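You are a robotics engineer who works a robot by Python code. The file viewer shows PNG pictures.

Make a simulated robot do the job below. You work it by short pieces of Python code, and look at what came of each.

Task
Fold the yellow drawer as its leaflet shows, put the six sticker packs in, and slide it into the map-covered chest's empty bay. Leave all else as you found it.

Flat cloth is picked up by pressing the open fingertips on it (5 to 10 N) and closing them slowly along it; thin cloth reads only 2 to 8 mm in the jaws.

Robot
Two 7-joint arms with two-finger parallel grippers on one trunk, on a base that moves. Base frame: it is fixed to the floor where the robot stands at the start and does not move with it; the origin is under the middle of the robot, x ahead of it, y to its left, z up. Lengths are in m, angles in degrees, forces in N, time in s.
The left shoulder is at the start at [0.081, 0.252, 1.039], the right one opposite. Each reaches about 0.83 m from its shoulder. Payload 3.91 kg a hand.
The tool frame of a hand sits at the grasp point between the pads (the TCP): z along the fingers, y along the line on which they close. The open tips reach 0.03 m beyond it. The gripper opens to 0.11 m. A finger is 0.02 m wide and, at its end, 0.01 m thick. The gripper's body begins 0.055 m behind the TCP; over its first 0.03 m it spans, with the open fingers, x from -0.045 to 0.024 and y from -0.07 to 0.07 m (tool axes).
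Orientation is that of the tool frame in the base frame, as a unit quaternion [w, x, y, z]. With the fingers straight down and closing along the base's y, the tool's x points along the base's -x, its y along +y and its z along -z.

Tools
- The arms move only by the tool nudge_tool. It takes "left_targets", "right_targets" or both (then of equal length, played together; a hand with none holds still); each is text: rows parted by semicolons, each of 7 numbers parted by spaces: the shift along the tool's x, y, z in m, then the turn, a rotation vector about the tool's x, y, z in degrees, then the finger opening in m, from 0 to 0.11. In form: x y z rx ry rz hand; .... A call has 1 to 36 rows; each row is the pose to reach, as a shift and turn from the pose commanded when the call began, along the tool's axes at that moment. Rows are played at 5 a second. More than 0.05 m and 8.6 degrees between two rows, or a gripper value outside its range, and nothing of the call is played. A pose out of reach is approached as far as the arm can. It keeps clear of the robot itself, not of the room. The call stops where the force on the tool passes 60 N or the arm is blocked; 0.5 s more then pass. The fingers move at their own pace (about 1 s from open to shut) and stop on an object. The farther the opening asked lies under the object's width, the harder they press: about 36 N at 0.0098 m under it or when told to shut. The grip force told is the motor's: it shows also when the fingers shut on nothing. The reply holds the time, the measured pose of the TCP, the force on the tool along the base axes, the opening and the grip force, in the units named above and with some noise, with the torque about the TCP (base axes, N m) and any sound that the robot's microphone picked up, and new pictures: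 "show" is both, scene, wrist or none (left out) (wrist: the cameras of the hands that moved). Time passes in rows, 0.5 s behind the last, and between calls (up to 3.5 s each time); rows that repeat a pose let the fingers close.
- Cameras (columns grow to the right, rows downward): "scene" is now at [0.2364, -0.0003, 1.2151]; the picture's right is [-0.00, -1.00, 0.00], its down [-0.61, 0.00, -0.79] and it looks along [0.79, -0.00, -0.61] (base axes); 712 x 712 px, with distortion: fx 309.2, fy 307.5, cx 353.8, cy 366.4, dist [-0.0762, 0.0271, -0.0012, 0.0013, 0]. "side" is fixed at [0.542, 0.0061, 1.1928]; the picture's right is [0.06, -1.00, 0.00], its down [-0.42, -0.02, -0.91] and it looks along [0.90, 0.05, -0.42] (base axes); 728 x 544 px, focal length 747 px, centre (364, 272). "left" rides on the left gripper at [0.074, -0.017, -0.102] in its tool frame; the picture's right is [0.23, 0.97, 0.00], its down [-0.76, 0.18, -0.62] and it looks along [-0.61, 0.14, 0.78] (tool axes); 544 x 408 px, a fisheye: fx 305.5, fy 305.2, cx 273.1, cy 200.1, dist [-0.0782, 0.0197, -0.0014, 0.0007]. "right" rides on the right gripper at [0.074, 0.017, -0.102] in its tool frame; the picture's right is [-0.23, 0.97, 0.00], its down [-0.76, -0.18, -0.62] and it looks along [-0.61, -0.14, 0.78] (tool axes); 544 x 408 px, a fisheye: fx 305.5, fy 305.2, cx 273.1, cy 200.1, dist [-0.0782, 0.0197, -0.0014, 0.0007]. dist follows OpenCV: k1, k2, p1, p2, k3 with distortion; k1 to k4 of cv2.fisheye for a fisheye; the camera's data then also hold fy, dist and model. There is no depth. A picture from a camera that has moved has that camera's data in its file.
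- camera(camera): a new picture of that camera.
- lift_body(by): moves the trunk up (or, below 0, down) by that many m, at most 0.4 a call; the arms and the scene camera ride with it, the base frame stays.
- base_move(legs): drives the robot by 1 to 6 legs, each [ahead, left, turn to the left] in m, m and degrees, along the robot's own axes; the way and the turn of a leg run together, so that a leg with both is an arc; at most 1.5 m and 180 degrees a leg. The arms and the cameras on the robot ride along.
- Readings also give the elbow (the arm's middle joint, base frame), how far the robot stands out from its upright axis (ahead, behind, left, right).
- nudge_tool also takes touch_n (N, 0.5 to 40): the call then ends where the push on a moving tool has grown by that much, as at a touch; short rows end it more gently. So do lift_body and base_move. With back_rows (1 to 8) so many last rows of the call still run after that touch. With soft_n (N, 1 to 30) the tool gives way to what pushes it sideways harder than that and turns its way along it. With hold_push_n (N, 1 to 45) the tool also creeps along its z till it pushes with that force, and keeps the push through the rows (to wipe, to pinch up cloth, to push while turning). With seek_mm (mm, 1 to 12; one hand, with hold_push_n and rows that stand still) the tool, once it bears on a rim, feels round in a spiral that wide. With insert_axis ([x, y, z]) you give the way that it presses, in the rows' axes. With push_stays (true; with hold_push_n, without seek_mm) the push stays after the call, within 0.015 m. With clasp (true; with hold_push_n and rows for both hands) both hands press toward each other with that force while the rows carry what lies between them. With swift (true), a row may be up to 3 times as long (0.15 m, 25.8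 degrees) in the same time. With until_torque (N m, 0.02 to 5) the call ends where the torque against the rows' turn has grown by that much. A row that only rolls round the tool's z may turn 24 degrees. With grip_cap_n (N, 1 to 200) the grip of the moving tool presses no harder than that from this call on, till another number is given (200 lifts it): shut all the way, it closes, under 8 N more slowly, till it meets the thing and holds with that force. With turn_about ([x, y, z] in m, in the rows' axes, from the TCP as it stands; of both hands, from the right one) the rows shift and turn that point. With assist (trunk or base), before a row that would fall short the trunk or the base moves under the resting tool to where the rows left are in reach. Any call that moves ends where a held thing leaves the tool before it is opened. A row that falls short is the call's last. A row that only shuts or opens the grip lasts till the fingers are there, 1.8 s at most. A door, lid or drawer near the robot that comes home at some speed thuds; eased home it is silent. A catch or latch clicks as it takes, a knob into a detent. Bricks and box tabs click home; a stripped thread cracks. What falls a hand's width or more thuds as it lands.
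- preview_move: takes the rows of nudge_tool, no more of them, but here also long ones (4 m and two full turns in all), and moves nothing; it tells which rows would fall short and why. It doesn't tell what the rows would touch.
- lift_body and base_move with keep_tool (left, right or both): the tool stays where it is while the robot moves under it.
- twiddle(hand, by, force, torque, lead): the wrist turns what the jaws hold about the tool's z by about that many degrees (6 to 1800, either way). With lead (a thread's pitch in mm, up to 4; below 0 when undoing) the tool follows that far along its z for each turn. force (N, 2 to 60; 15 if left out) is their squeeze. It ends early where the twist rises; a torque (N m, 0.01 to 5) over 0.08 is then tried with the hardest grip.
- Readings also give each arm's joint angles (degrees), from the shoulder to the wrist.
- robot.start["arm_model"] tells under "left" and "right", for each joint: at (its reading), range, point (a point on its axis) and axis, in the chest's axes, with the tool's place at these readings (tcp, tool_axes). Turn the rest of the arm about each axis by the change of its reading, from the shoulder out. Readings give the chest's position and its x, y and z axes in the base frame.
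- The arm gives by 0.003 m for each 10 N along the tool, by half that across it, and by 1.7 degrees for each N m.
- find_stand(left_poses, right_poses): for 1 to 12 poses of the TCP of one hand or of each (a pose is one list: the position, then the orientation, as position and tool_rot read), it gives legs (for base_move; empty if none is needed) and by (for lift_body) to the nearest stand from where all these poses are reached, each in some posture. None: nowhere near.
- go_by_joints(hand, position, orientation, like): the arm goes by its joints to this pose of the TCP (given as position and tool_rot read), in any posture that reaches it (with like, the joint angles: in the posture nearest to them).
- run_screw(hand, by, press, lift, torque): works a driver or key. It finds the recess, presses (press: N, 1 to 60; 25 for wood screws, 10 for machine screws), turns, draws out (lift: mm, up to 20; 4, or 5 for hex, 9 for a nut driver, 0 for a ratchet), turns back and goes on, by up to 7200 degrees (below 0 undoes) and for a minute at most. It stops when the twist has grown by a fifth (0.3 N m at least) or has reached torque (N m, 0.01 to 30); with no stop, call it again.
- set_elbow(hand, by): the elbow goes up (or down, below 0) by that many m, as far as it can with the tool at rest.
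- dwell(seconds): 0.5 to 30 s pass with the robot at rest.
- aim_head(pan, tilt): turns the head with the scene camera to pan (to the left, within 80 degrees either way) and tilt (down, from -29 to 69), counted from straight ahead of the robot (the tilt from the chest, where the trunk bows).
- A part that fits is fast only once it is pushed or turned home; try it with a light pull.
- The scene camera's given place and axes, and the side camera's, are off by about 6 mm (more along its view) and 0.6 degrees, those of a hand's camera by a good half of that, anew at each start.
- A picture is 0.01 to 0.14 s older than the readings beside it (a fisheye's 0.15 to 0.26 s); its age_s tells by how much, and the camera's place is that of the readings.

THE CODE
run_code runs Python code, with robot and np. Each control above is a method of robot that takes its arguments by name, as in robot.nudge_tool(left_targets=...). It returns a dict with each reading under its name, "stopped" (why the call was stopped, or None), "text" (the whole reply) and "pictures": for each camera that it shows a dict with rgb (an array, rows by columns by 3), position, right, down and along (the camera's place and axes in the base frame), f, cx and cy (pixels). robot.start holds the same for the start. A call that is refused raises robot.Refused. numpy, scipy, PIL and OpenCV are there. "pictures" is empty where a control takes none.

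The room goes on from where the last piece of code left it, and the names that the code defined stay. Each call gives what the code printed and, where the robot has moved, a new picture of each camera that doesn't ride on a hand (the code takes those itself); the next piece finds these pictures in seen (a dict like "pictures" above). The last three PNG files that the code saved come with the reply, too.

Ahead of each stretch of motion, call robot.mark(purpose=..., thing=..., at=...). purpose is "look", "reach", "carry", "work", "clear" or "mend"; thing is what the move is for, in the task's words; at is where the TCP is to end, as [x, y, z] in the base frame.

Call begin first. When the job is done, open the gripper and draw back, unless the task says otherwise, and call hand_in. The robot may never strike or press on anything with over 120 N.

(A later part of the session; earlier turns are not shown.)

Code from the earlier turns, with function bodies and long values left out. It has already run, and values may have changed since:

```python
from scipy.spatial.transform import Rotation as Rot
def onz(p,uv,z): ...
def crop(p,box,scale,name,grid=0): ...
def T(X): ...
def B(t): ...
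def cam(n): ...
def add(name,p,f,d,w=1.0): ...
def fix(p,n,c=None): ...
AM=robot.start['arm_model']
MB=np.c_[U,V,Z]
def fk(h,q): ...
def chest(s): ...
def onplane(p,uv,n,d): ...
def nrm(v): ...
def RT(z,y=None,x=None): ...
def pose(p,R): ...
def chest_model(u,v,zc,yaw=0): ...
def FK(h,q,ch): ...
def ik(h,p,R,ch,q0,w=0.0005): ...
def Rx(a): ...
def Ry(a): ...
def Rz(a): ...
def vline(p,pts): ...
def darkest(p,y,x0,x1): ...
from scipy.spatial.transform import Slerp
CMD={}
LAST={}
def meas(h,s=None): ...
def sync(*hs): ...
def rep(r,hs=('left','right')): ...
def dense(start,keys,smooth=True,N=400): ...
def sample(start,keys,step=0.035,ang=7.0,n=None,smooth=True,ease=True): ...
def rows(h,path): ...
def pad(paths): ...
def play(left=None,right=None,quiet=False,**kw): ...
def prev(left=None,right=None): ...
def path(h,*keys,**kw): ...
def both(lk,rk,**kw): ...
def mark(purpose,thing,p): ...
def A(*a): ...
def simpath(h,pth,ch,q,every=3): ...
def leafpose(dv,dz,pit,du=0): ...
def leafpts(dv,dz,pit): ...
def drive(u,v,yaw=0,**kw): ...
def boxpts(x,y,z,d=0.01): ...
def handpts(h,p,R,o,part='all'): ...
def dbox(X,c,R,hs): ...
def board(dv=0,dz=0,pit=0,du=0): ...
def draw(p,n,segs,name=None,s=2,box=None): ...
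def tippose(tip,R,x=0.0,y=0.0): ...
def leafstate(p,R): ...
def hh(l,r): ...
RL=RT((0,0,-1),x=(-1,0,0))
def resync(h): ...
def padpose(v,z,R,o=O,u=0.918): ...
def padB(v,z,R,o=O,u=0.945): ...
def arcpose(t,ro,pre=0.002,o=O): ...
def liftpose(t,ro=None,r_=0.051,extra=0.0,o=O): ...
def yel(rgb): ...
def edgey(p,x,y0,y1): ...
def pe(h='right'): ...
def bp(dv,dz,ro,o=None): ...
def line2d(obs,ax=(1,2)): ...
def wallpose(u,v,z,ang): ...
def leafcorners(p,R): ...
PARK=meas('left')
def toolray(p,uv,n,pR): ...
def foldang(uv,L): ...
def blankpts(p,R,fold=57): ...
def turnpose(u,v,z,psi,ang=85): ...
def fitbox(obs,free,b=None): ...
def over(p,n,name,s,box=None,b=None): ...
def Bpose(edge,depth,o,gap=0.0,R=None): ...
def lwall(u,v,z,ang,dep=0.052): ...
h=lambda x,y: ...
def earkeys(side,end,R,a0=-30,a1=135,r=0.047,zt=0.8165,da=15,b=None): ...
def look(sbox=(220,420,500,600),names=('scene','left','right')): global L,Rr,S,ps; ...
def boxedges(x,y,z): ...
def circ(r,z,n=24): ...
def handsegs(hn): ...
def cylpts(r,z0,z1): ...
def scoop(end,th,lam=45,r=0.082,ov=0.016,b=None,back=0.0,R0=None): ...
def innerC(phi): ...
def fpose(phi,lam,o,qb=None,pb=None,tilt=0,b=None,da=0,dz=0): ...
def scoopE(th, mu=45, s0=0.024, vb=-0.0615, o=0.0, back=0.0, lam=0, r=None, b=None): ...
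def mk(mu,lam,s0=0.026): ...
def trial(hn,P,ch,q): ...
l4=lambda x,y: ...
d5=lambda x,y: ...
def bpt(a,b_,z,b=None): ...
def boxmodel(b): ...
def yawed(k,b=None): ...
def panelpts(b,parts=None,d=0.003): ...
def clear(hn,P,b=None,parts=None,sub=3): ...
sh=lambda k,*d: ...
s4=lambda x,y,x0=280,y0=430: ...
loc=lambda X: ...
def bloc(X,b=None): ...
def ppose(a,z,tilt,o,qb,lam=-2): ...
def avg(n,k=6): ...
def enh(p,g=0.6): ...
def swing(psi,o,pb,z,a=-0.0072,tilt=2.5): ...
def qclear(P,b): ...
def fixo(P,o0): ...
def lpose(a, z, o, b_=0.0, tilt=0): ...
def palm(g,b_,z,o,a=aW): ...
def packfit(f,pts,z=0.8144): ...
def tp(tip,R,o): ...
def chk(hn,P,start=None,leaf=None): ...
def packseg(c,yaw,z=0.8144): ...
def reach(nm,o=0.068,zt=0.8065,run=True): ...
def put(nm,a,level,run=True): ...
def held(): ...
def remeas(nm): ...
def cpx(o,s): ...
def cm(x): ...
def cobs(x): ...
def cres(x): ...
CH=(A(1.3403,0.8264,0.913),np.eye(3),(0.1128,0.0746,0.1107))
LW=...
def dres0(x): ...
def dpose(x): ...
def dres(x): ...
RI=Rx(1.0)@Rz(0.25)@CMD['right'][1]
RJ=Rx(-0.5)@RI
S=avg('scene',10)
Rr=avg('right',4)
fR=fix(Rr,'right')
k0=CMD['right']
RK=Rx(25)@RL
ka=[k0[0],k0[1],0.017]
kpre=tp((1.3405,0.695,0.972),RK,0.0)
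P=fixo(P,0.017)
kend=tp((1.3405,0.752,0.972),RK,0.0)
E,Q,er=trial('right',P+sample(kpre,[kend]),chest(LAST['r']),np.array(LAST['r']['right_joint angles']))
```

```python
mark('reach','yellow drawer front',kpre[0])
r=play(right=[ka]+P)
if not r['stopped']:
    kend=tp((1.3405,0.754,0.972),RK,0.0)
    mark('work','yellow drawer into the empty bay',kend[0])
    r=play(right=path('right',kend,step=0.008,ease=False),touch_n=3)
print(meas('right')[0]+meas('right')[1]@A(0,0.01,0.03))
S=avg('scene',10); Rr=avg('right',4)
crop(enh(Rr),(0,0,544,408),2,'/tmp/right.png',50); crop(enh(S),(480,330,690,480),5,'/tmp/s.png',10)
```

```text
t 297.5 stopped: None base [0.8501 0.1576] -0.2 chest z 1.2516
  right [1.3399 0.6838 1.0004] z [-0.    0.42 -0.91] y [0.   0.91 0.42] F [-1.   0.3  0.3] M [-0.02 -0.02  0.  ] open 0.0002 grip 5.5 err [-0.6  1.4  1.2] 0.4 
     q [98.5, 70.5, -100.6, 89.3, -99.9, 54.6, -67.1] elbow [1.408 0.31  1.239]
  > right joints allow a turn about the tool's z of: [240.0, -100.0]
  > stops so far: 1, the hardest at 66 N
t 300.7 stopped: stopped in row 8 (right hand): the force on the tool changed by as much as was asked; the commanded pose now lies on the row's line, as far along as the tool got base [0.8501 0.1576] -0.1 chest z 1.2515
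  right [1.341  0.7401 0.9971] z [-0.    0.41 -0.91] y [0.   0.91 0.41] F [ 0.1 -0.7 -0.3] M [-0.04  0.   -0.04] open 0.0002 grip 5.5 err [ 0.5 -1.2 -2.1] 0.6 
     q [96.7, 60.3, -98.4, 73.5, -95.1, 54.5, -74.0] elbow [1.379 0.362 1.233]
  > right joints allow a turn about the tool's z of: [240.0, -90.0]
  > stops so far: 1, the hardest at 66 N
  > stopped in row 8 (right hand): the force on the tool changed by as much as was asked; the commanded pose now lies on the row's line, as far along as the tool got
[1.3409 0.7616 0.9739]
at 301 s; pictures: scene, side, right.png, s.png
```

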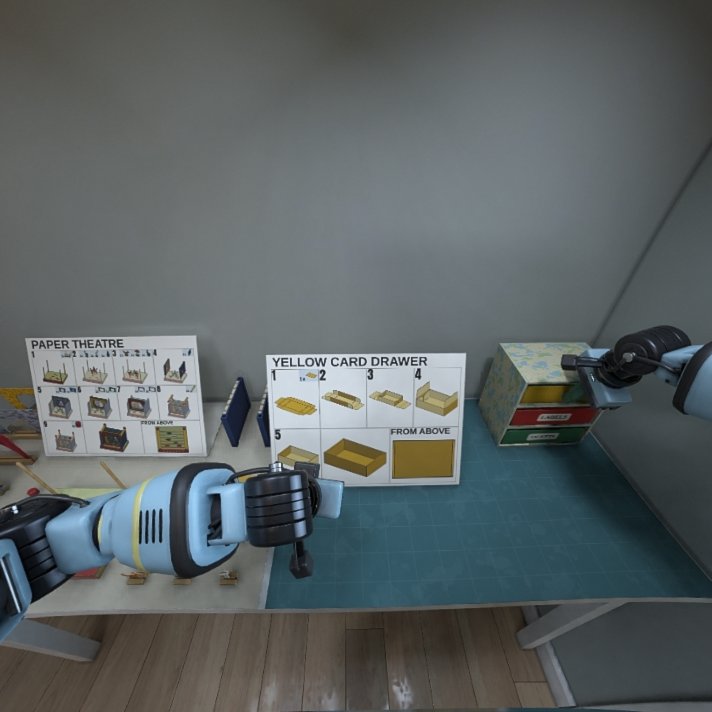

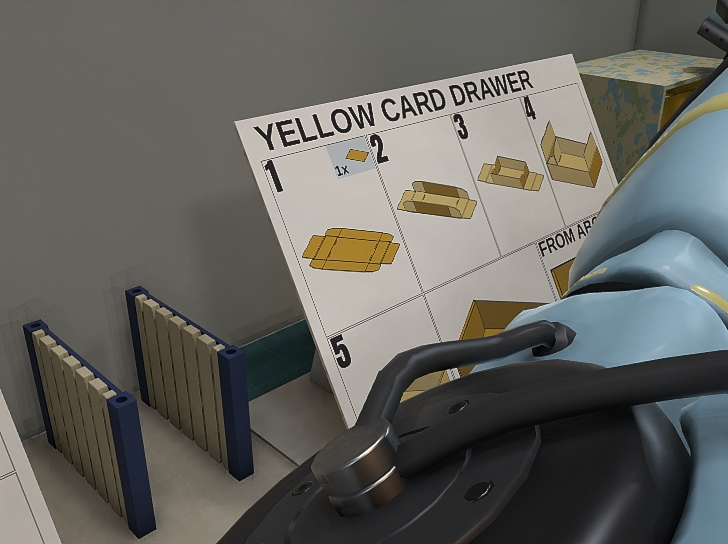

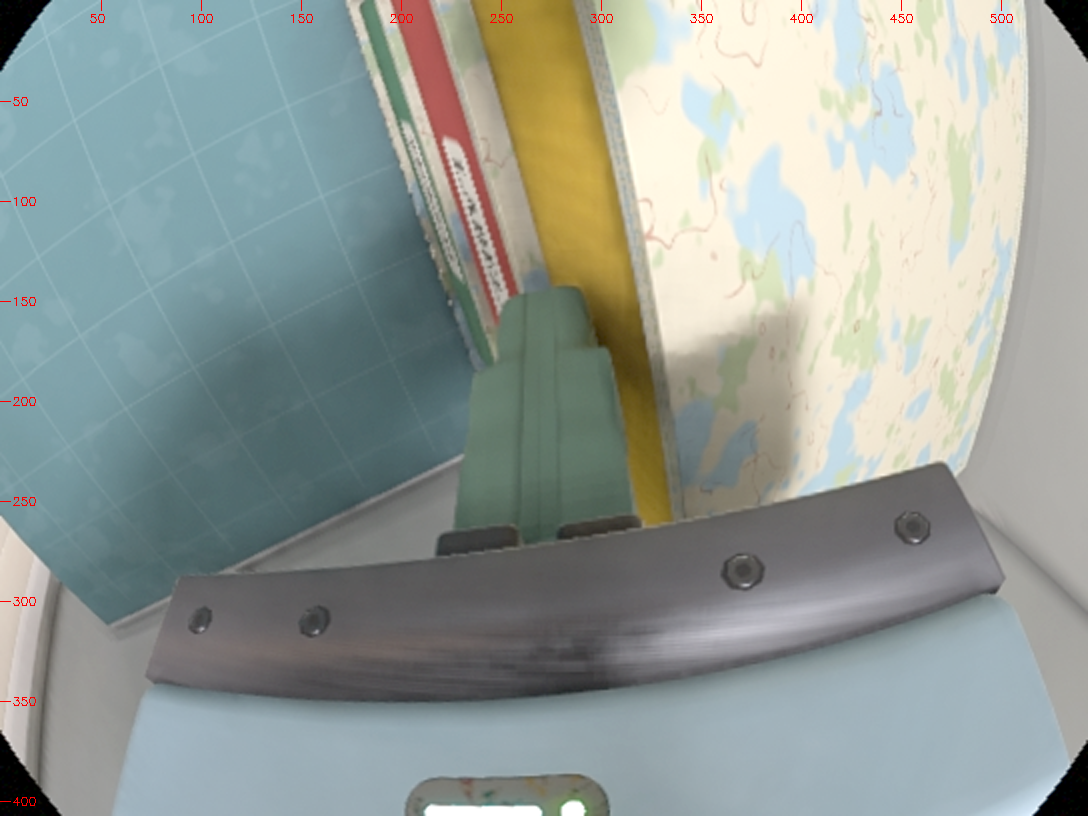

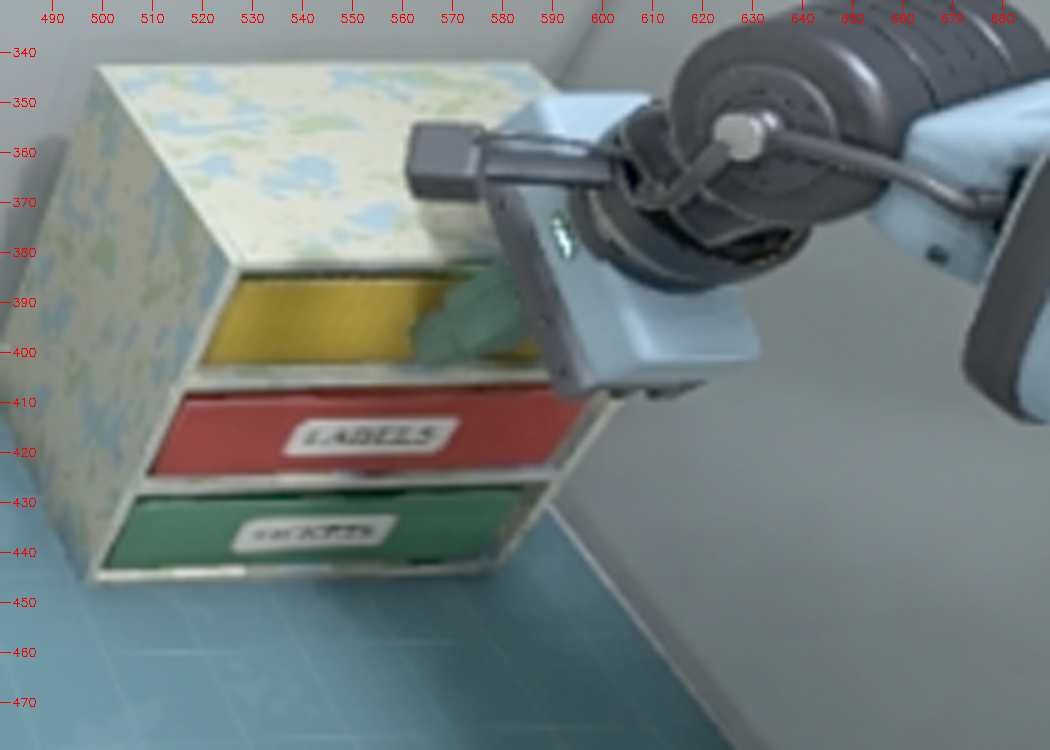

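```python
ch=chest(LAST['r']); q0=np.array(LAST['r']['right_joint angles']); print(LAST['r']['stands out'],AM['right']['range'])
k0=CMD['right']
for tgt,g in[((1.17,0.50,0.93),20),((1.10,0.48,0.93),15),((1.02,0.46,0.93),10),((1.02,0.44,0.90),10),((1.20,0.56,0.88),20),((1.22,0.60,0.86),25),((1.12,0.44,0.87),10)]:
    kk=[A(*tgt),Rx(g)@RL,0.06]
    P=sample(k0,[[k0[0]+A(-0.01,-0.05,0),k0[1],0.02],kk]); E,Q,er=trial('right',P,ch,q0)
    X=handpts('right',kk[0]+A(0.06,0.078,0),kk[1],0.06)
    print(tgt,E[-1].round(3),E[:,0].max().round(3),Q[-1].round(0),round(er,2),'leaf',round(dbox(X,*leafstate(*leafpose(0,0,0))),3))
for bu in(0.88,0.90,0.91):
    ch2=chest_model(bu,0.236,1.25); q=np.array(LAST['r']['left_joint angles']); k=[CMD['left'][0]+A(bu-0.85,0.078,0),CMD['left'][1],0.04]; print(bu)
    for kk in LW:
        P=sample(k,[kk]); E,Q,er=trial('left',P,ch2,q); q=Q[-1]; k=kk
        print('  L',kk[0].round(3),E[-1].round(3),q.round(0),round(er,2))
```

```text
[0.612, 0.28, 0.444, 0.593] [[-66.0, 170.0], [-23.0, 147.0], [-147.0, 147.0], [2.0, 144.0], [-164.0, 164.0], [-115.0, 115.0], [-172.0, 172.0]]
(1.17, 0.5, 0.93) [1.417 0.283 1.214] 1.428 [  88.   75. -107.  134. -133.   64.  -19.] 0.0 leaf 0.025
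(1.1, 0.48, 0.93) [1.385 0.346 1.198] 1.426 [  87.   62. -106.  137. -130.   74.   -7.] 0.0 leaf -0.001
(1.02, 0.46, 0.93) [1.322 0.415 1.179] 1.425 [  86.   46. -104.  136. -125.   81.    5.] 0.0 leaf -0.002
(1.02, 0.44, 0.9) [1.321 0.409 1.156] 1.426 [  81.   45. -106.  136. -132.   81.    7.] 0.0 leaf -0.001
(1.2, 0.56, 0.88) [1.404 0.31  1.198] 1.42 [  84.   69. -107.  117. -131.   54.  -26.] 0.0 leaf 0.015
(1.22, 0.6, 0.86) [1.397 0.32  1.187] 1.417 [  81.   66. -106.  108. -135.   47.  -27.] 0.0 leaf 0.041
(1.12, 0.44, 0.87) [1.392 0.326 1.178] 1.428 [  80.   64. -111.  135. -136.   68.   -8.] 0.0 leaf 0.01
0.88
  L [0.76 0.68 1.13] [0.504 0.551 1.146] [  78.   26.  -46.   90.   99. -114.  141.] 0.0
  L [0.835 0.754 1.148] [0.584 0.58  1.173] [  85.   11.  -46.   60.  101. -108.  152.] 0.0
  L [0.88  0.792 1.111] [0.654 0.588 1.202] [  90.   -1.  -50.   34.   96. -104.  137.] 0.01
  L [0.895 0.794 1.053] [0.678 0.583 1.188] [  88.   -5.  -52.   26.   94. -100.  130.] 0.0
  L [0.895 0.795 1.065] [0.679 0.584 1.194] [  89.   -5.  -51.   26.   94. -101.  131.] 0.0
  L [0.935 0.632 1.065] [0.592 0.546 1.082] [ 68.  10. -52.  90.  94. -93. 170.] 0.0
  L [0.935 0.632 1.055] [0.592 0.543 1.077] [ 67.  10. -53.  89.  93. -92. 169.] 0.0
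0.9
  L [0.76 0.68 1.13] [0.508 0.545 1.149] [  78.   29.  -47.   90.  101. -114.  140.] 0.0
  L [0.835 0.754 1.148] [0.588 0.578 1.174] [  85.   14.  -46.   61.  102. -108.  151.] 0.0
  L [0.88  0.792 1.111] [0.655 0.588 1.197] [  89.    3.  -50.   38.   98. -105.  138.] 0.0
  L [0.895 0.794 1.053] [0.676 0.584 1.179] [  86.   -1.  -52.   31.   95. -101.  131.] 0.0
  L [0.895 0.795 1.065] [0.676 0.585 1.185] [  87.   -1.  -52.   31.   95. -102.  132.] 0.0
  L [0.935 0.632 1.065] [0.593 0.544 1.083] [ 68.  14. -52.  92.  96. -93. 169.] 0.0
  L [0.935 0.632 1.055] [0.592 0.541 1.079] [ 67.  14. -53.  92.  95. -92. 168.] 0.0
0.91
  L [0.76 0.68 1.13] [0.511 0.542 1.151] [  78.   30.  -47.   91.  101. -114.  139.] 0.0
  L [0.835 0.754 1.148] [0.59  0.577 1.174] [  85.   15.  -47.   62.  103. -108.  151.] 0.0
  L [0.88  0.792 1.111] [0.657 0.588 1.195] [  89.    4.  -51.   39.   98. -105.  138.] 0.0
  L [0.895 0.794 1.053] [0.676 0.584 1.176] [  86.    1.  -53.   33.   96. -101.  132.] 0.0
  L [0.895 0.795 1.065] [0.676 0.585 1.182] [  87.    1.  -53.   33.   96. -102.  133.] 0.0
  L [0.935 0.632 1.065] [0.594 0.543 1.084] [ 68.  15. -53.  93.  97. -93. 169.] 0.0
  L [0.935 0.632 1.055] [0.593 0.54  1.08 ] [ 67.  15. -53.  93.  96. -92. 168.] 0.0
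at 301 s; pictures: none, as the robot has not moved
```

```python
DU,DV=0.03,0.078
res=[]
for u in(1.22,1.26,1.30):
  for v in(0.52,0.57,0.62):
    for z in(0.90,1.0):
      for g,sd,yw in((25,0,0),(25,-25,0),(25,25,0),(10,0,0),(25,0,-40)):
        kk=[A(u,v,z),Rx(g)@Ry(sd)@Rz(yw)@RL,0.06]
        P=sample(k0,[kk],step=0.06,ang=15,ease=False); E,Q,er=trial('right',P,ch,q0)
        X=handpts('right',kk[0]+A(DU,DV,0),kk[1],0.06)
        dl=min(dbox(X,*leafstate(*leafpose(dv,0,0,du))) for dv,du in((0,0),(0.05,-0.012),(0.1,-0.025),(0.163,-0.04)))
        res.append((round(E[-1,0]+DU,3),u,v,z,g,sd,yw,round(dl,3),round(dbox(X,*CH),3),round(er,1),Q[-1].round(0)))
res=[r_ for r_ in res if r_[7]>0.03 and r_[8]>0.035 and r_[9]<1]; res.sort(key=lambda x:x[0])
for r_ in res[:16]: print(r_)
```

```text
(np.float64(1.438), 1.3, 0.57, 0.9, 25, -25, 0, 0.043, 0.054, np.float64(0.0), array([  85.,   71., -108.,  115., -146.,   73.,  -20.]))
(np.float64(1.441), 1.26, 0.57, 0.9, 10, 0, 0, 0.045, 0.05, np.float64(0.0), array([  90.,   72., -106.,  107., -109.,   59.,  -48.]))
(np.float64(1.447), 1.3, 0.57, 0.9, 10, 0, 0, 0.085, 0.05, np.float64(0.0), array([  90.,   75., -106.,  103., -105.,   57.,  -56.]))
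(np.float64(1.45), 1.26, 0.57, 1.0, 10, 0, 0, 0.05, 0.058, np.float64(0.0), array([ 101.,   76., -101.,  114., -101.,   72.,  -51.]))
(np.float64(1.451), 1.3, 0.52, 0.9, 25, -25, 0, 0.037, 0.104, np.float64(0.0), array([  84.,   77., -110.,  124., -151.,   74.,  -17.]))
(np.float64(1.451), 1.3, 0.57, 1.0, 25, -25, 0, 0.041, 0.054, np.float64(0.0), array([  97.,   77., -104.,  123., -135.,   82.,  -30.]))
(np.float64(1.452), 1.26, 0.57, 0.9, 25, 0, 0, 0.045, 0.055, np.float64(0.0), array([  85.,   77., -105.,  115., -130.,   48.,  -35.]))
(np.float64(1.452), 1.26, 0.57, 0.9, 25, 0, -40, 0.067, 0.056, np.float64(0.0), array([  82.,   77., -102.,  115., -130.,   48.,    4.]))
(np.float64(1.454), 1.22, 0.57, 0.9, 25, 25, 0, 0.052, 0.054, np.float64(0.0), array([  82.,   78., -104.,  108.,  -88.,   28.,  -74.]))
(np.float64(1.454), 1.22, 0.57, 1.0, 25, 0, -40, 0.049, 0.058, np.float64(0.0), array([  95.,   78.,  -98.,  126., -120.,   64.,    5.]))
(np.float64(1.454), 1.26, 0.52, 0.9, 10, 0, 0, 0.045, 0.1, np.float64(0.0), array([  89.,   79., -108.,  117., -114.,   59.,  -44.]))
(np.float64(1.455), 1.22, 0.52, 1.0, 10, 0, 0, 0.032, 0.108, np.float64(0.0), array([ 100.,   79., -102.,  127., -105.,   74.,  -40.]))
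(np.float64(1.456), 1.3, 0.57, 1.0, 10, 0, 0, 0.088, 0.058, np.float64(0.0), array([ 100.,   80., -101.,  110.,  -99.,   71.,  -59.]))
(np.float64(1.457), 1.3, 0.57, 0.9, 25, 0, 0, 0.085, 0.055, np.float64(0.0), array([  86.,   81., -106.,  111., -124.,   44.,  -44.]))
(np.float64(1.457), 1.3, 0.57, 0.9, 25, 0, -40, 0.106, 0.056, np.float64(0.0), array([  83.,   81., -103.,  111., -124.,   44.,   -4.]))
(np.float64(1.458), 1.26, 0.57, 0.9, 25, 25, 0, 0.092, 0.054, np.float64(0.0), array([  81.,   81., -102.,  103.,  -76.,   30.,  -89.]))
at 301 s; pictures: none, as the robot has not moved
```

```python
k0=CMD['right']
kr=[A(1.275,0.565,0.92),Rx(10)@RL,0.06]
P=fixo(path('right',[k0[0]+A(-0.003,-0.04,0.002),k0[1],0.0],[A(1.305,0.63,0.965),Rx(18)@RL,0.04],kr),0.0)
E,Q,er=trial('right',P,chest(LAST['r']),np.array(LAST['r']['right_joint angles'])); print(E[:,0].round(3),er)
mark('clear','yellow drawer',kr[0])
r=play(right=P)
print(r['stands out'])
S=avg('scene',10); crop(enh(S),(480,330,650,460),7,'/tmp/s.png',10)
if 0.85+r['stands out'][3]+0.02<1.505:
    mark('reach','leaflet',CMD['left'][0]+A(0.02,0.08,0))
    r=drive(0.87,0.238); print(r['stands out'])
    S=avg('scene',6)
    def leafseg(p,R):
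        c,M,hs=leafstate(p,R); return [c+M@A(i*hs[0],0,j*hs[2]) for i,j in[(-1,-1),(1,-1),(1,1),(-1,1),(-1,-1)]]
    draw(S,'scene',[leafseg(*PARK),leafseg(*leafpose(0,0,0))[2:4]],'/tmp/s2.png',3,(200,340,540,660))
```

```text
[1.388 1.402 1.409 1.412 1.415 1.416 1.417 1.417] 0.0012454369647515269
t 302.8 stopped: None base [0.8501 0.1576] -0.1 chest z 1.252
  right [1.274  0.5654 0.9201] z [ 0.    0.18 -0.98] y [-0.    0.98  0.18] F [ 0.1 -0.2  0.3] M [ 0.01  0.01 -0.01] open 0.0562 grip 0.0 err [-1.   0.4  0.1] 0.5 
     q [92.6, 74.6, -105.7, 108.9, -107.4, 60.7, -50.7] elbow [1.421 0.288 1.222]
  > right joints allow a turn about the tool's z of: [220.0, -120.0]
  > stops so far: 1, the hardest at 66 N
[0.455, 0.28, 0.444, 0.635]
at 303 s; pictures: scene, side, s.png
```

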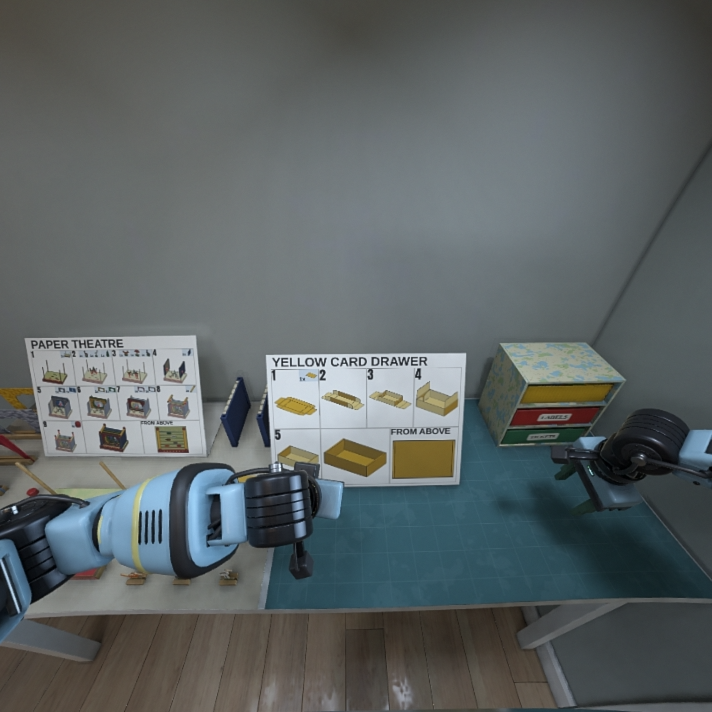

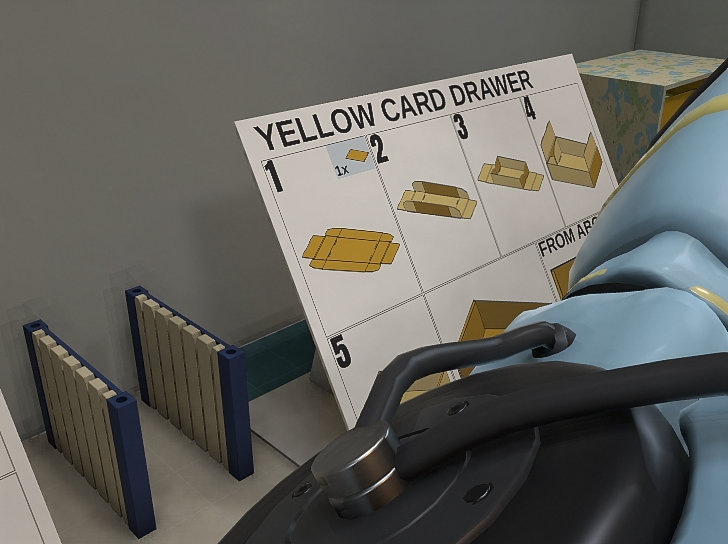

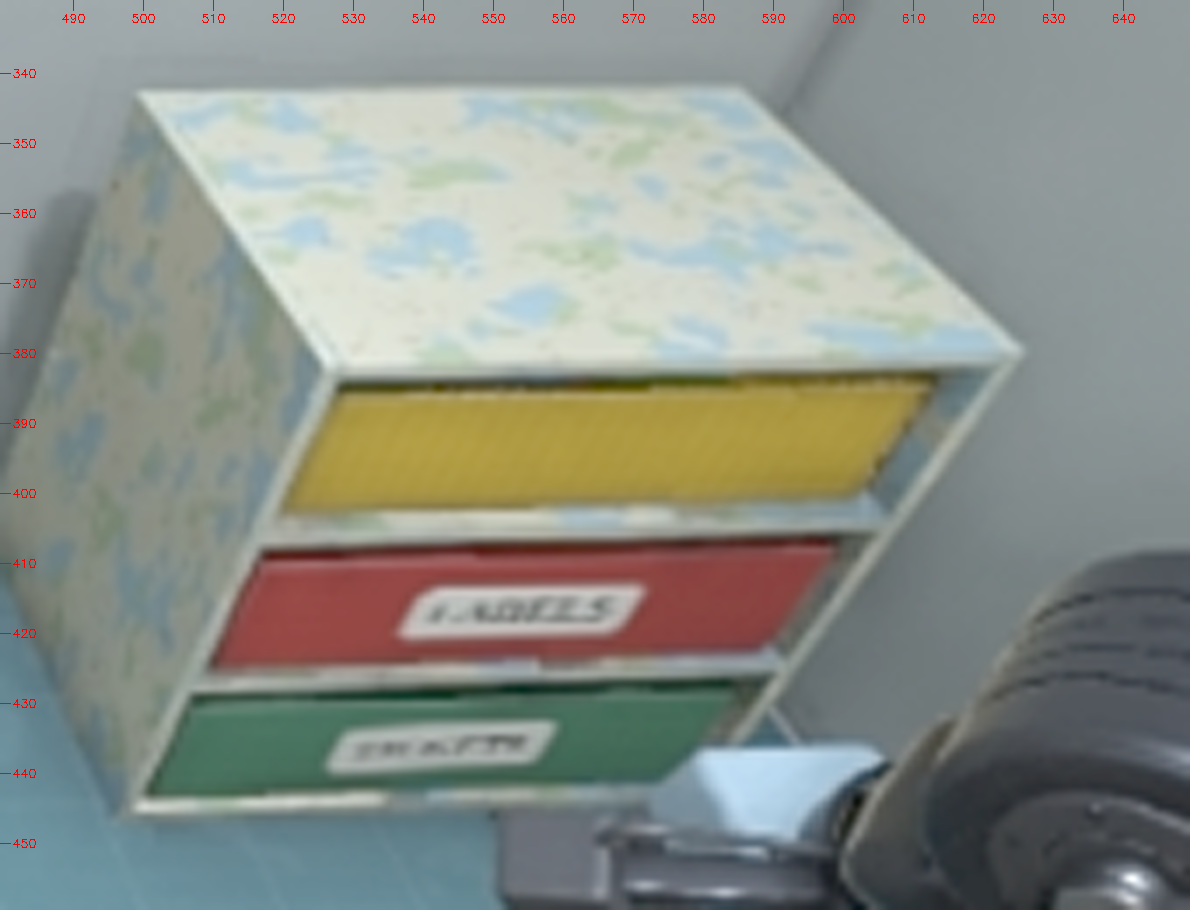

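```python
def pose7(p,R):
    qq=Rot.from_matrix(MB@R).as_quat(); return [float(x) for x in list(B(p))+[qq[3],qq[0],qq[1],qq[2]]]
fs=robot.find_stand(left_poses=[pose7(k[0],k[1]) for k in LW[1:]]); print({k:v for k,v in fs.items() if k in('legs','by','text')})
c0,C0=chest(LAST['r']); print(c0)
for bu,bv,du in((0.85,0.24,0),(0.857,0.243,0),(0.857,0.243,-0.02),(0.857,0.238,-0.03),(0.87,0.238,0)):
    ch2=(c0+A(bu-0.85,bv-0.1576,0),C0); q=np.array(LAST['r']['left_joint angles']); k=[CMD['left'][0]+A(bu-0.85,bv-0.1576,0),CMD['left'][1],0.04]; out=[]
    for kk in LW:
        kk=sh(kk,du,0,0); P=sample(k,[kk]); E,Q,er=trial('left',P,ch2,q); q=Q[-1]; k=kk; out.append((round(q[3]),round(q[6]),round(er,1)))
    print(bu,bv,du,out)
```

```text
{'text': 'legs: [[0.225, 0.0, 0.0]]\nby: 0.0', 'legs': [[0.225, 0.0, 0.0]], 'by': 0.0}
[0.8517 0.1527 1.252 ]
0.85 0.24 0 [(88, 143, np.float64(0.0)), (57, 152, np.float64(0.0)), (25, 134, np.float64(0.0)), (11, 123, np.float64(2.2)), (11, 124, np.float64(2.2)), (86, 170, np.float64(0.0)), (85, 169, np.float64(0.0))]
0.857 0.243 0 [(89, 143, np.float64(0.0)), (59, 152, np.float64(0.0)), (30, 136, np.float64(0.0)), (16, 126, np.float64(0.0)), (16, 127, np.float64(0.0)), (87, 170, np.float64(0.0)), (87, 169, np.float64(0.0))]
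0.857 0.243 -0.02 [(90, 142, np.float64(0.0)), (60, 152, np.float64(0.0)), (35, 138, np.float64(0.0)), (26, 130, np.float64(0.0)), (27, 131, np.float64(0.0)), (90, 170, np.float64(0.0)), (90, 169, np.float64(0.0))]
0.857 0.238 -0.03 [(89, 140, np.float64(0.0)), (59, 150, np.float64(0.0)), (33, 136, np.float64(0.0)), (23, 127, np.float64(0.0)), (23, 128, np.float64(0.0)), (90, 169, np.float64(0.0)), (89, 168, np.float64(0.0))]
0.87 0.238 0 [(88, 141, np.float64(0.0)), (58, 151, np.float64(0.0)), (29, 135, np.float64(0.0)), (11, 122, np.float64(0.4)), (11, 123, np.float64(0.3)), (88, 169, np.float64(0.0)), (87, 168, np.float64(0.0))]
at 303 s; pictures: scene, side
```

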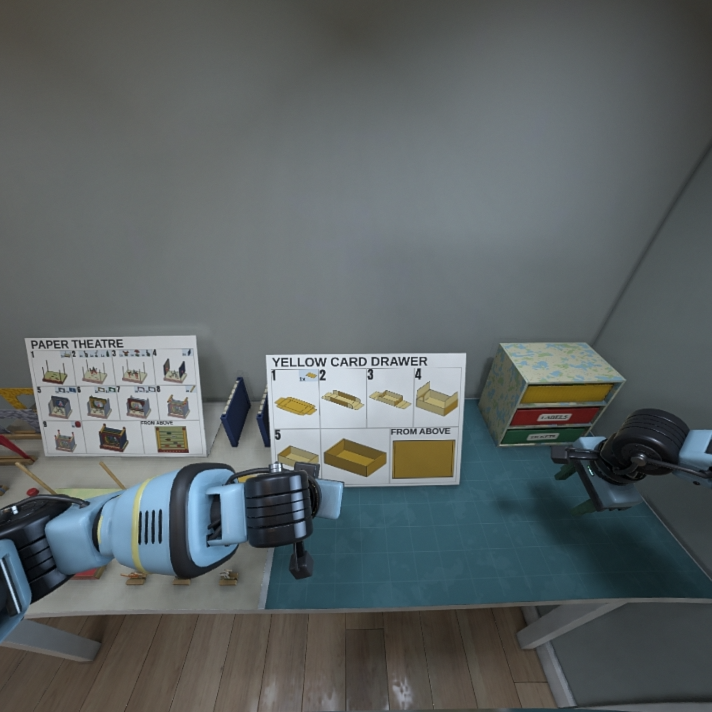

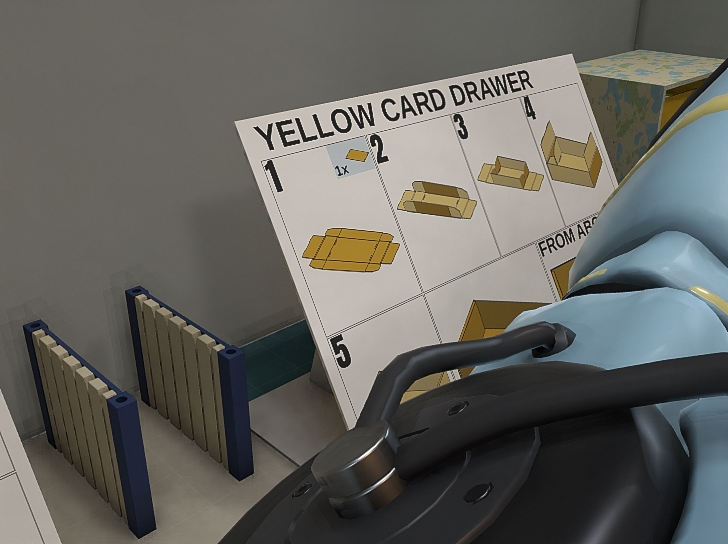

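```python
b0=A(0.8501,0.1576,0)
for bu,bv,yw in((0.845,0.232,-6),(0.845,0.228,-8),(0.85,0.236,-5)):
    Mv=lambda X:A(bu,bv,0)+Rz(yw)@(X-b0)
    ch2=(Mv(c0),Rz(yw)@C0); q=np.array(LAST['r']['left_joint angles']); k=[Mv(CMD['left'][0]),Rz(yw)@CMD['left'][1],0.04]; out=[]
    print(bu,bv,yw,'right elbow',Mv(T(LAST['r']['right_elbow'])).round(3),'right tcp',Mv(CMD['right'][0]).round(3),'left',k[0].round(3),'leaf gap',round(dbox(handpts('left',*k),*leafstate(*PARK)),3),'left elbow',Mv(T(LAST['r']['left_elbow'])).round(3))
    for kk in LW:
        P=sample(k,[kk]); E,Q,er=trial('left',P,ch2,q); q=Q[-1]; k=kk; print('   ',q.round(0),E[-1].round(3),round(er,1))
draw(S,'scene',[[leafstate(*PARK)[0]+leafstate(*PARK)[1]@A(i*0.21,0,j*0.152) for i,j in[(-1,-1),(1,-1),(1,1),(-1,1),(-1,-1)]]],'/tmp/s2.png',5,(250,340,480,500)).shape
```

```text
0.845 0.232 -6 right elbow [1.426 0.302 1.222] right tcp [1.31  0.593 0.92 ] left [0.832 0.636 0.964] leaf gap 0.053 left elbow [0.498 0.534 1.065]
    [  75.   27.  -42.   93.   97. -114.  146.] [0.493 0.57  1.136] 0.0
    [  81.   14.  -42.   64.   98. -107.  156.] [0.569 0.595 1.162] 0.0
    [  87.    4.  -46.   41.   93. -103.  143.] [0.631 0.6   1.188] 0.0
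    [ 84.   1. -47.  33.  91. -99. 136.] [0.651 0.594 1.173] 0.0
    [ 85.   0. -47.  33.  91. -99. 137.] [0.652 0.596 1.179] 0.0
    [ 78.  18. -67.  90. 104. -78. 171.] [0.552 0.584 1.133] 0.0
    [ 77.  18. -67.  90. 103. -77. 170.] [0.552 0.582 1.128] 0.0
0.845 0.228 -8 right elbow [1.428 0.278 1.222] right tcp [1.322 0.572 0.92 ] left [0.846 0.632 0.964] leaf gap 0.056 left elbow [0.509 0.542 1.065]
    [  74.   30.  -41.   94.   98. -114.  147.] [0.492 0.573 1.134] 0.0
    [  80.   17.  -40.   66.   98. -107.  157.] [0.567 0.598 1.158] 0.0
    [  85.    7.  -45.   44.   93. -103.  144.] [0.627 0.604 1.182] 0.0
    [ 82.   4. -46.  37.  91. -99. 138.] [0.645 0.598 1.165] 0.0
    [  84.    4.  -46.   37.   91. -100.  139.] [0.645 0.6   1.171] 0.0
    [  55.    1.  -30.   91.   74. -109.  171.] [0.646 0.526 1.029] 0.0
    [  54.    1.  -30.   91.   73. -108.  170.] [0.644 0.523 1.025] 0.0
0.85 0.236 -5 right elbow [1.43  0.316 1.222] right tcp [1.309 0.605 0.92 ] left [0.83  0.64  0.964] leaf gap 0.05 left elbow [0.498 0.532 1.065]
    [  75.   27.  -43.   93.   98. -114.  146.] [0.494 0.569 1.137] 0.0
    [  81.   14.  -42.   64.   98. -107.  156.] [0.57  0.594 1.162] 0.0
    [  86.    4.  -46.   41.   94. -103.  143.] [0.632 0.6   1.187] 0.0
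    [ 84.   0. -48.  34.  91. -99. 136.] [0.651 0.594 1.171] 0.0
    [  85.    0.  -48.   34.   92. -100.  137.] [0.652 0.596 1.177] 0.0
    [ 77.  18. -66.  91. 103. -79. 171.] [0.554 0.582 1.13 ] 0.0
    [ 76.  18. -67.  90. 103. -78. 170.] [0.554 0.58  1.125] 0.0
at 303 s; pictures: s2.png
```

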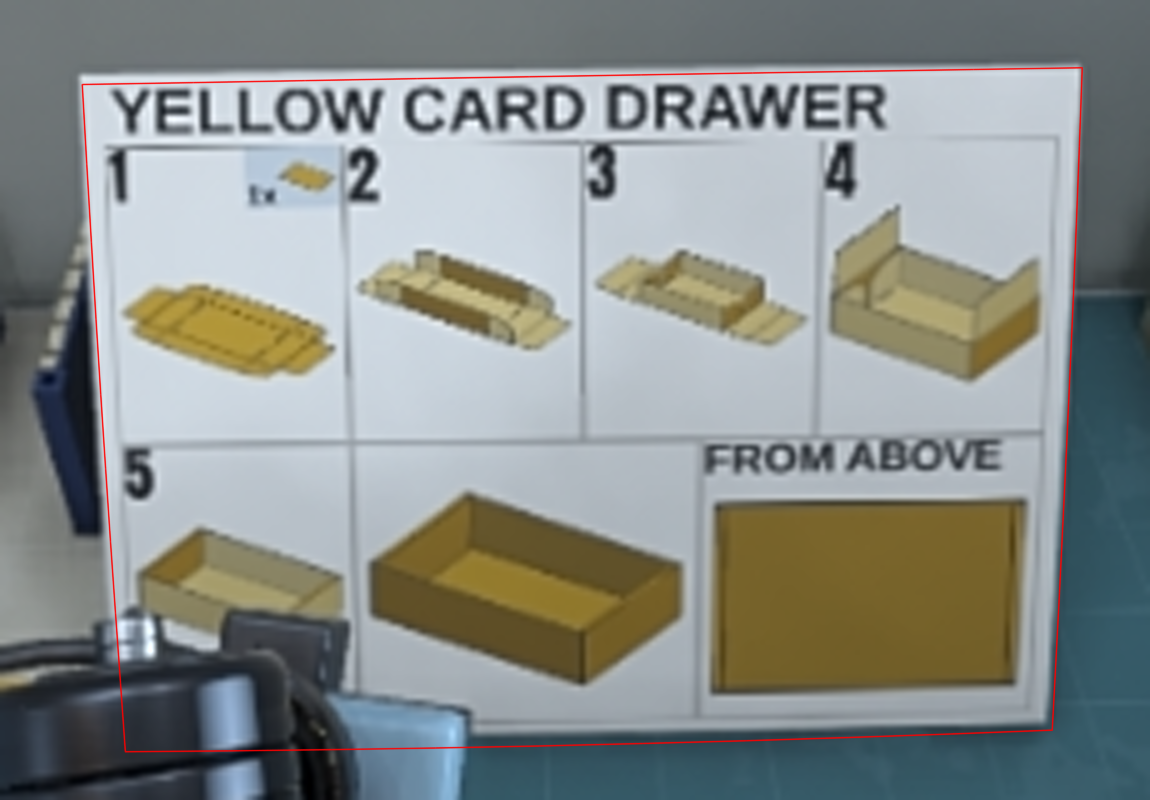

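```python
mark('reach','leaflet',A(0.83,0.632,0.964))
r=drive(0.845,0.229,-5.5); print(r['stands out'])
pk,Rk=PARK
Rs=lambda f: Slerp([0,1],Rot.from_matrix([CMD['left'][1],Rk]))(f).as_matrix()
ks=[[A(0.815,0.655,1.06),Rs(0.4),0.06],[A(0.805,0.705,1.135),Rs(0.8),0.075],[pk+A(-0.055,-0.035,0.092),Rk,0.075],[pk+A(-0.015,-0.002,0.058),Rk,0.075]]
PL=fixo(path('left',*ks,ang=8),0.04)
PL2=sample(PL[-1],[[pk+A(0,0.001,0),Rk,0.075]],step=0.02)
chk('left',PL+PL2)
E,Q,er=trial('left',PL+PL2,chest(LAST['r']),np.array(LAST['r']['left_joint angles'])); print(er); print(np.c_[E.round(3),Q.round(0)])
print('back wall',min(0.941-handpts('left',*k)[:,1].max() for k in PL+PL2))
print(robot.preview_move(left_targets=rows('left',PL+PL2+[[*leafpose(0.163,0.008,0,-0.04),0],[*leafpose(0.08,0.008,0,-0.02),0],[*leafpose(0,0.008,0,0),0],[*leafpose(0,-0.002,0,0),0]]))['text'])
```

```text
t 304.4 stopped: None base [0.847  0.2258] -5.9 chest z 1.2526
  left [0.8272 0.6286 0.9636] z [ 0.14  0.57 -0.81] y [-0.97  0.25  0.  ] F [-0.6  0.4  0.5] M [-0.01  0.02 -0.02] open 0.0402 grip 0.0 err [0. 0. 0.] 0.0 
     q [62.8, 27.2, -77.4, 124.4, 23.4, -95.3, 74.9] elbow [0.5   0.527 1.065]
  right [1.3061 0.5915 0.92  ] z [ 0.02  0.18 -0.98] y [0.09 0.98 0.18] F [-0.2  0.6 -0.4] M [0.02 0.03 0.03] open 0.0562 grip 0.0 err [0. 0. 0.] 0.0 
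     q [92.5, 74.6, -105.7, 108.8, -107.3, 60.7, -50.8] elbow [1.42  0.298 1.223]
  > stops so far: 1, the hardest at 66 N
[0.454, 0.28, 0.444, 0.635]
leaf,chest,wall,mat [  7.6 307.3 593.5 130.9] rows 24
{}
0.004049469745754107
[[   0.501    0.526    1.066   63.      26.     -75.     124.      27.     -98.      77.   ]
 [   0.511    0.531    1.068   63.      25.     -70.     122.      33.    -103.      81.   ]
 [   0.52     0.535    1.07    64.      23.     -66.     120.      38.    -107.      85.   ]
 [   0.53     0.539    1.072   64.      21.     -61.     118.      44.    -111.      89.   ]
 [   0.539    0.543    1.075   65.      19.     -57.     115.      49.    -114.      93.   ]
 [   0.538    0.553    1.093   69.      20.     -57.     112.      56.    -114.     100.   ]
 [   0.537    0.56     1.107   71.      20.     -56.     108.      63.    -114.     106.   ]
 [   0.537    0.566    1.119   74.      20.     -55.     105.      69.    -114.     112.   ]
 [   0.537    0.57     1.129   75.      20.     -54.     101.      74.    -114.     117.   ]
 [   0.537    0.573    1.138   77.      20.     -52.      97.      79.    -114.     122.   ]
 [   0.537    0.575    1.145   78.      20.     -51.      93.      84.    -114.     127.   ]
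 [   0.539    0.577    1.15    79.      19.     -49.      89.      87.    -114.     131.   ]
 [   0.541    0.578    1.152   79.      19.     -47.      85.      90.    -114.     136.   ]
 [   0.543    0.579    1.153   79.      18.     -45.      81.      92.    -114.     140.   ]
 [   0.547    0.58     1.155   80.      18.     -44.      76.      94.    -113.     144.   ]
 [   0.558    0.583    1.158   80.      16.     -42.      71.      95.    -111.     148.   ]
 [   0.572    0.586    1.165   82.      13.     -42.      63.      95.    -109.     151.   ]
 [   0.595    0.59     1.177   84.       9.     -42.      54.      95.    -107.     150.   ]
 [   0.627    0.592    1.191   87.       4.     -44.      41.      92.    -105.     143.   ]
 [   0.646    0.591    1.202   89.       1.     -45.      33.      91.    -104.     139.   ]
 [   0.649    0.59     1.199   88.       0.     -45.      32.      91.    -103.     137.   ]
 [   0.657    0.588    1.196   88.      -1.     -46.      29.      90.    -101.     135.   ]
 [   0.669    0.586    1.195   88.      -3.     -46.      24.      90.    -100.     131.   ]
 [   0.676    0.585    1.197   88.      -4.     -47.      21.      89.     -99.     129.   ]]
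back wall 0.008228517619168652
every row is in reach
at 304 s; pictures: scene, side
```

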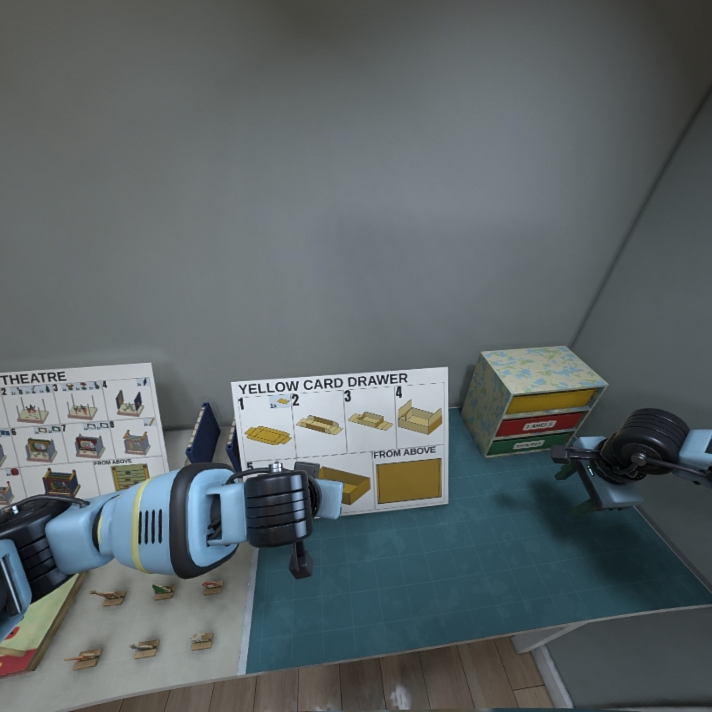

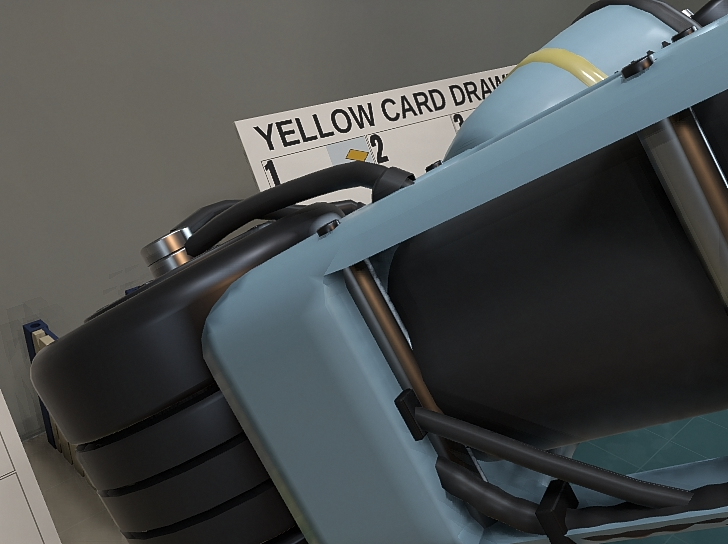

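```python
mark('reach','leaflet',pk)
r=play(left=PL)
Lp=avg('left',3)
c,M,hs=leafstate(*PARK)
draw(Lp,'left',[[c+M@A(i*0.21,0,j*0.152) for i,j in[(-1,-1),(1,-1),(1,1),(-1,1),(-1,-1)]]],'/tmp/left.png',2).shape
print(0.941-handpts('left',*meas('left'),0.075)[:,1].max())
```

```text
t 308.7 stopped: None base [0.847  0.2261] -5.9 chest z 1.2524
  left [0.8807 0.794  1.1134] z [ 0.58 -0.41 -0.7 ] y [-0.   -0.86  0.51] F [ 0.7  1.  -0.3] M [-0.01  0.02  0.  ] open 0.0743 grip 0.0 err [1.  1.6 2.1] 0.4 
     q [92.6, 3.5, -61.1, 32.8, 107.6, -99.0, 137.7] elbow [0.638 0.597 1.218]
  > left joints allow a turn about the tool's z of: [310.0, -30.0]
  > stops so far: 1, the hardest at 66 N
0.00881126716755054
at 309 s; pictures: scene, side, left.png
```

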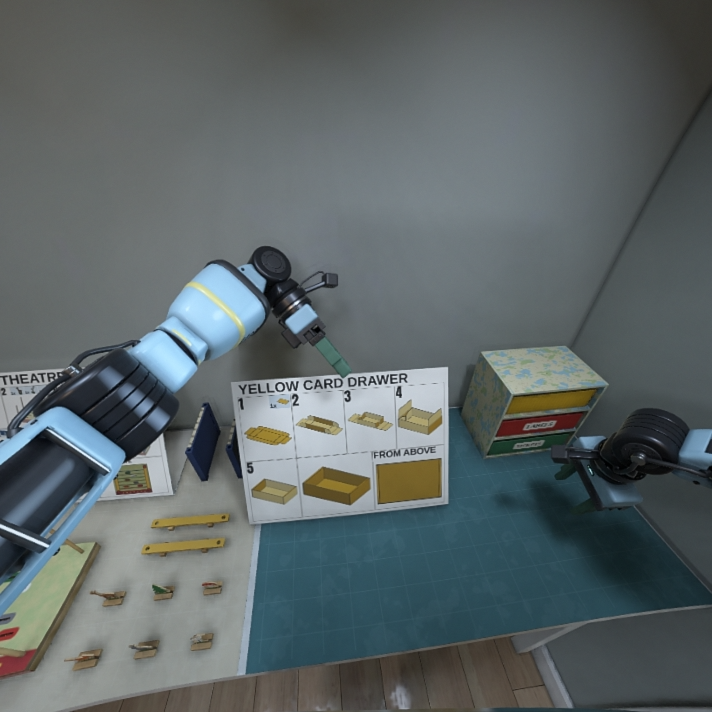

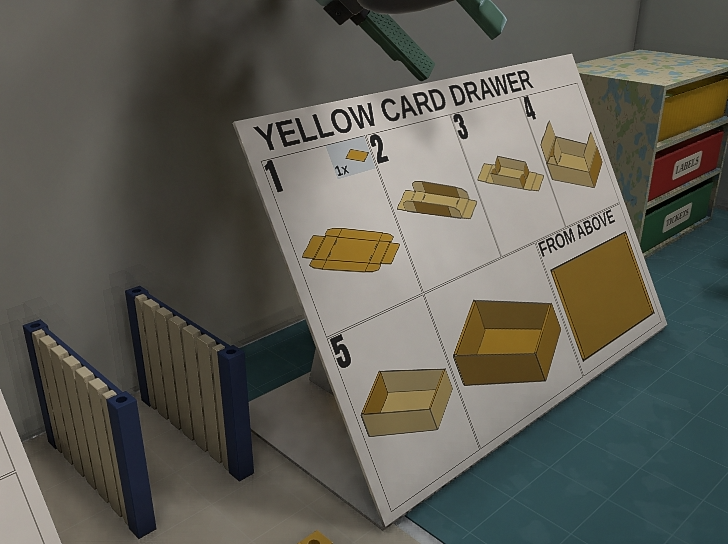

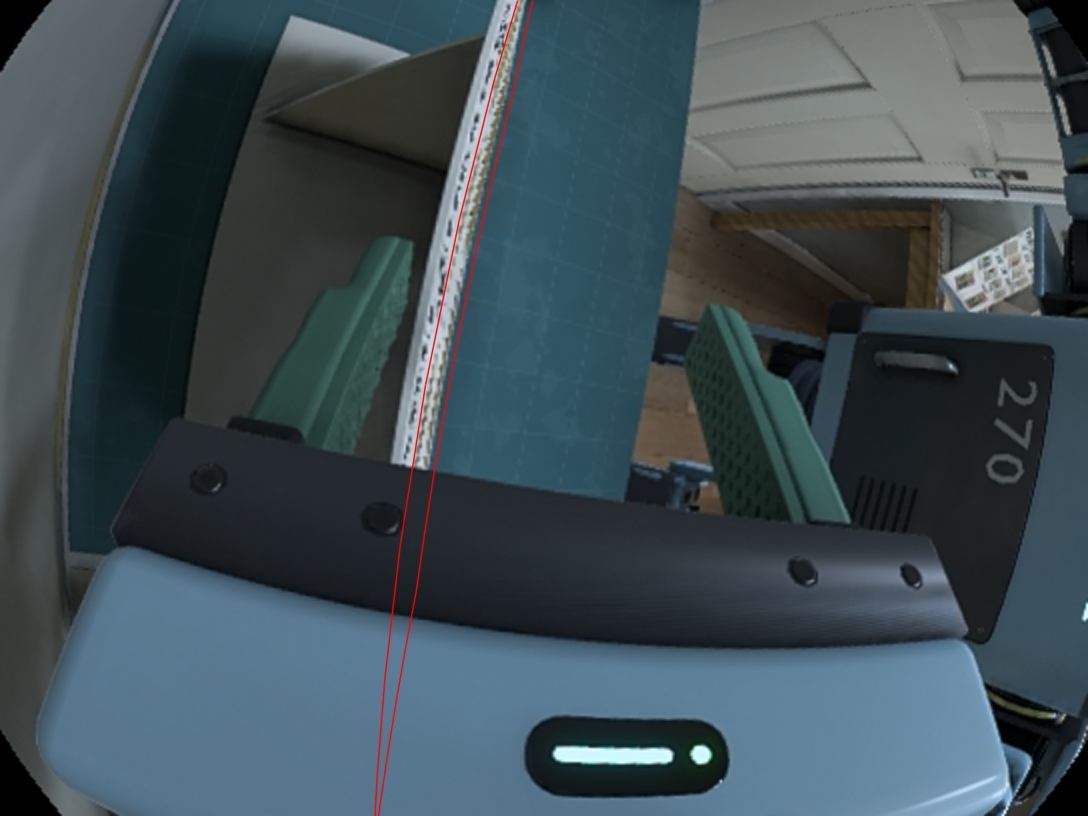

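```python
kg=[pk+A(0,0.0005,0.001),Rk,0.075]
P=path('left',kg,step=0.015)
mark('reach','leaflet',kg[0])
r=play(left=P,touch_n=4)
if not r['stopped']:
    r=play(left=[[kg[0],Rk,0.0]],grip_cap_n=36)
Lp=cam('left'); crop(Lp,(0,0,544,408),2,'/tmp/left.png').shape
```

```text
t 311.6 stopped: None base [0.847  0.2261] -5.9 chest z 1.2524
  left [0.8968 0.795  1.0534] z [ 0.58 -0.41 -0.71] y [-0.   -0.87  0.5 ] F [-0.  -0.1 -1.1] M [-0.01 -0.01  0.02] open 0.0743 grip 0.1 err [ 2.1  0.1 -0.9] 0.1 
     q [89.6, -1.9, -61.7, 22.9, 104.5, -95.9, 129.8] elbow [0.667 0.59  1.199]
  > left joints allow a turn about the tool's z of: [300.0, -50.0]
  > stops so far: 1, the hardest at 66 N
t 313.0 stopped: None base [0.847  0.2261] -5.9 chest z 1.2523
  left [0.8961 0.7951 1.0532] z [ 0.58 -0.41 -0.71] y [-0.   -0.87  0.5 ] F [ 0.1  0.1 -0.3] M [ 0.03 -0.04 -0.07] open 0.0027 grip 36.2 err [ 1.5  0.2 -1.1] 0.0 
     q [89.5, -1.7, -61.7, 23.3, 104.4, -95.9, 129.9] elbow [0.666 0.59  1.199]
  > left joints allow a turn about the tool's z of: [300.0, -50.0]
  > stops so far: 1, the hardest at 66 N
  > left_mean force [-0.13, -0.09, -0.03]
  > right_mean force [-0.01, -0.2, 0.15]
at 313 s; pictures: scene, side, left.png
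```

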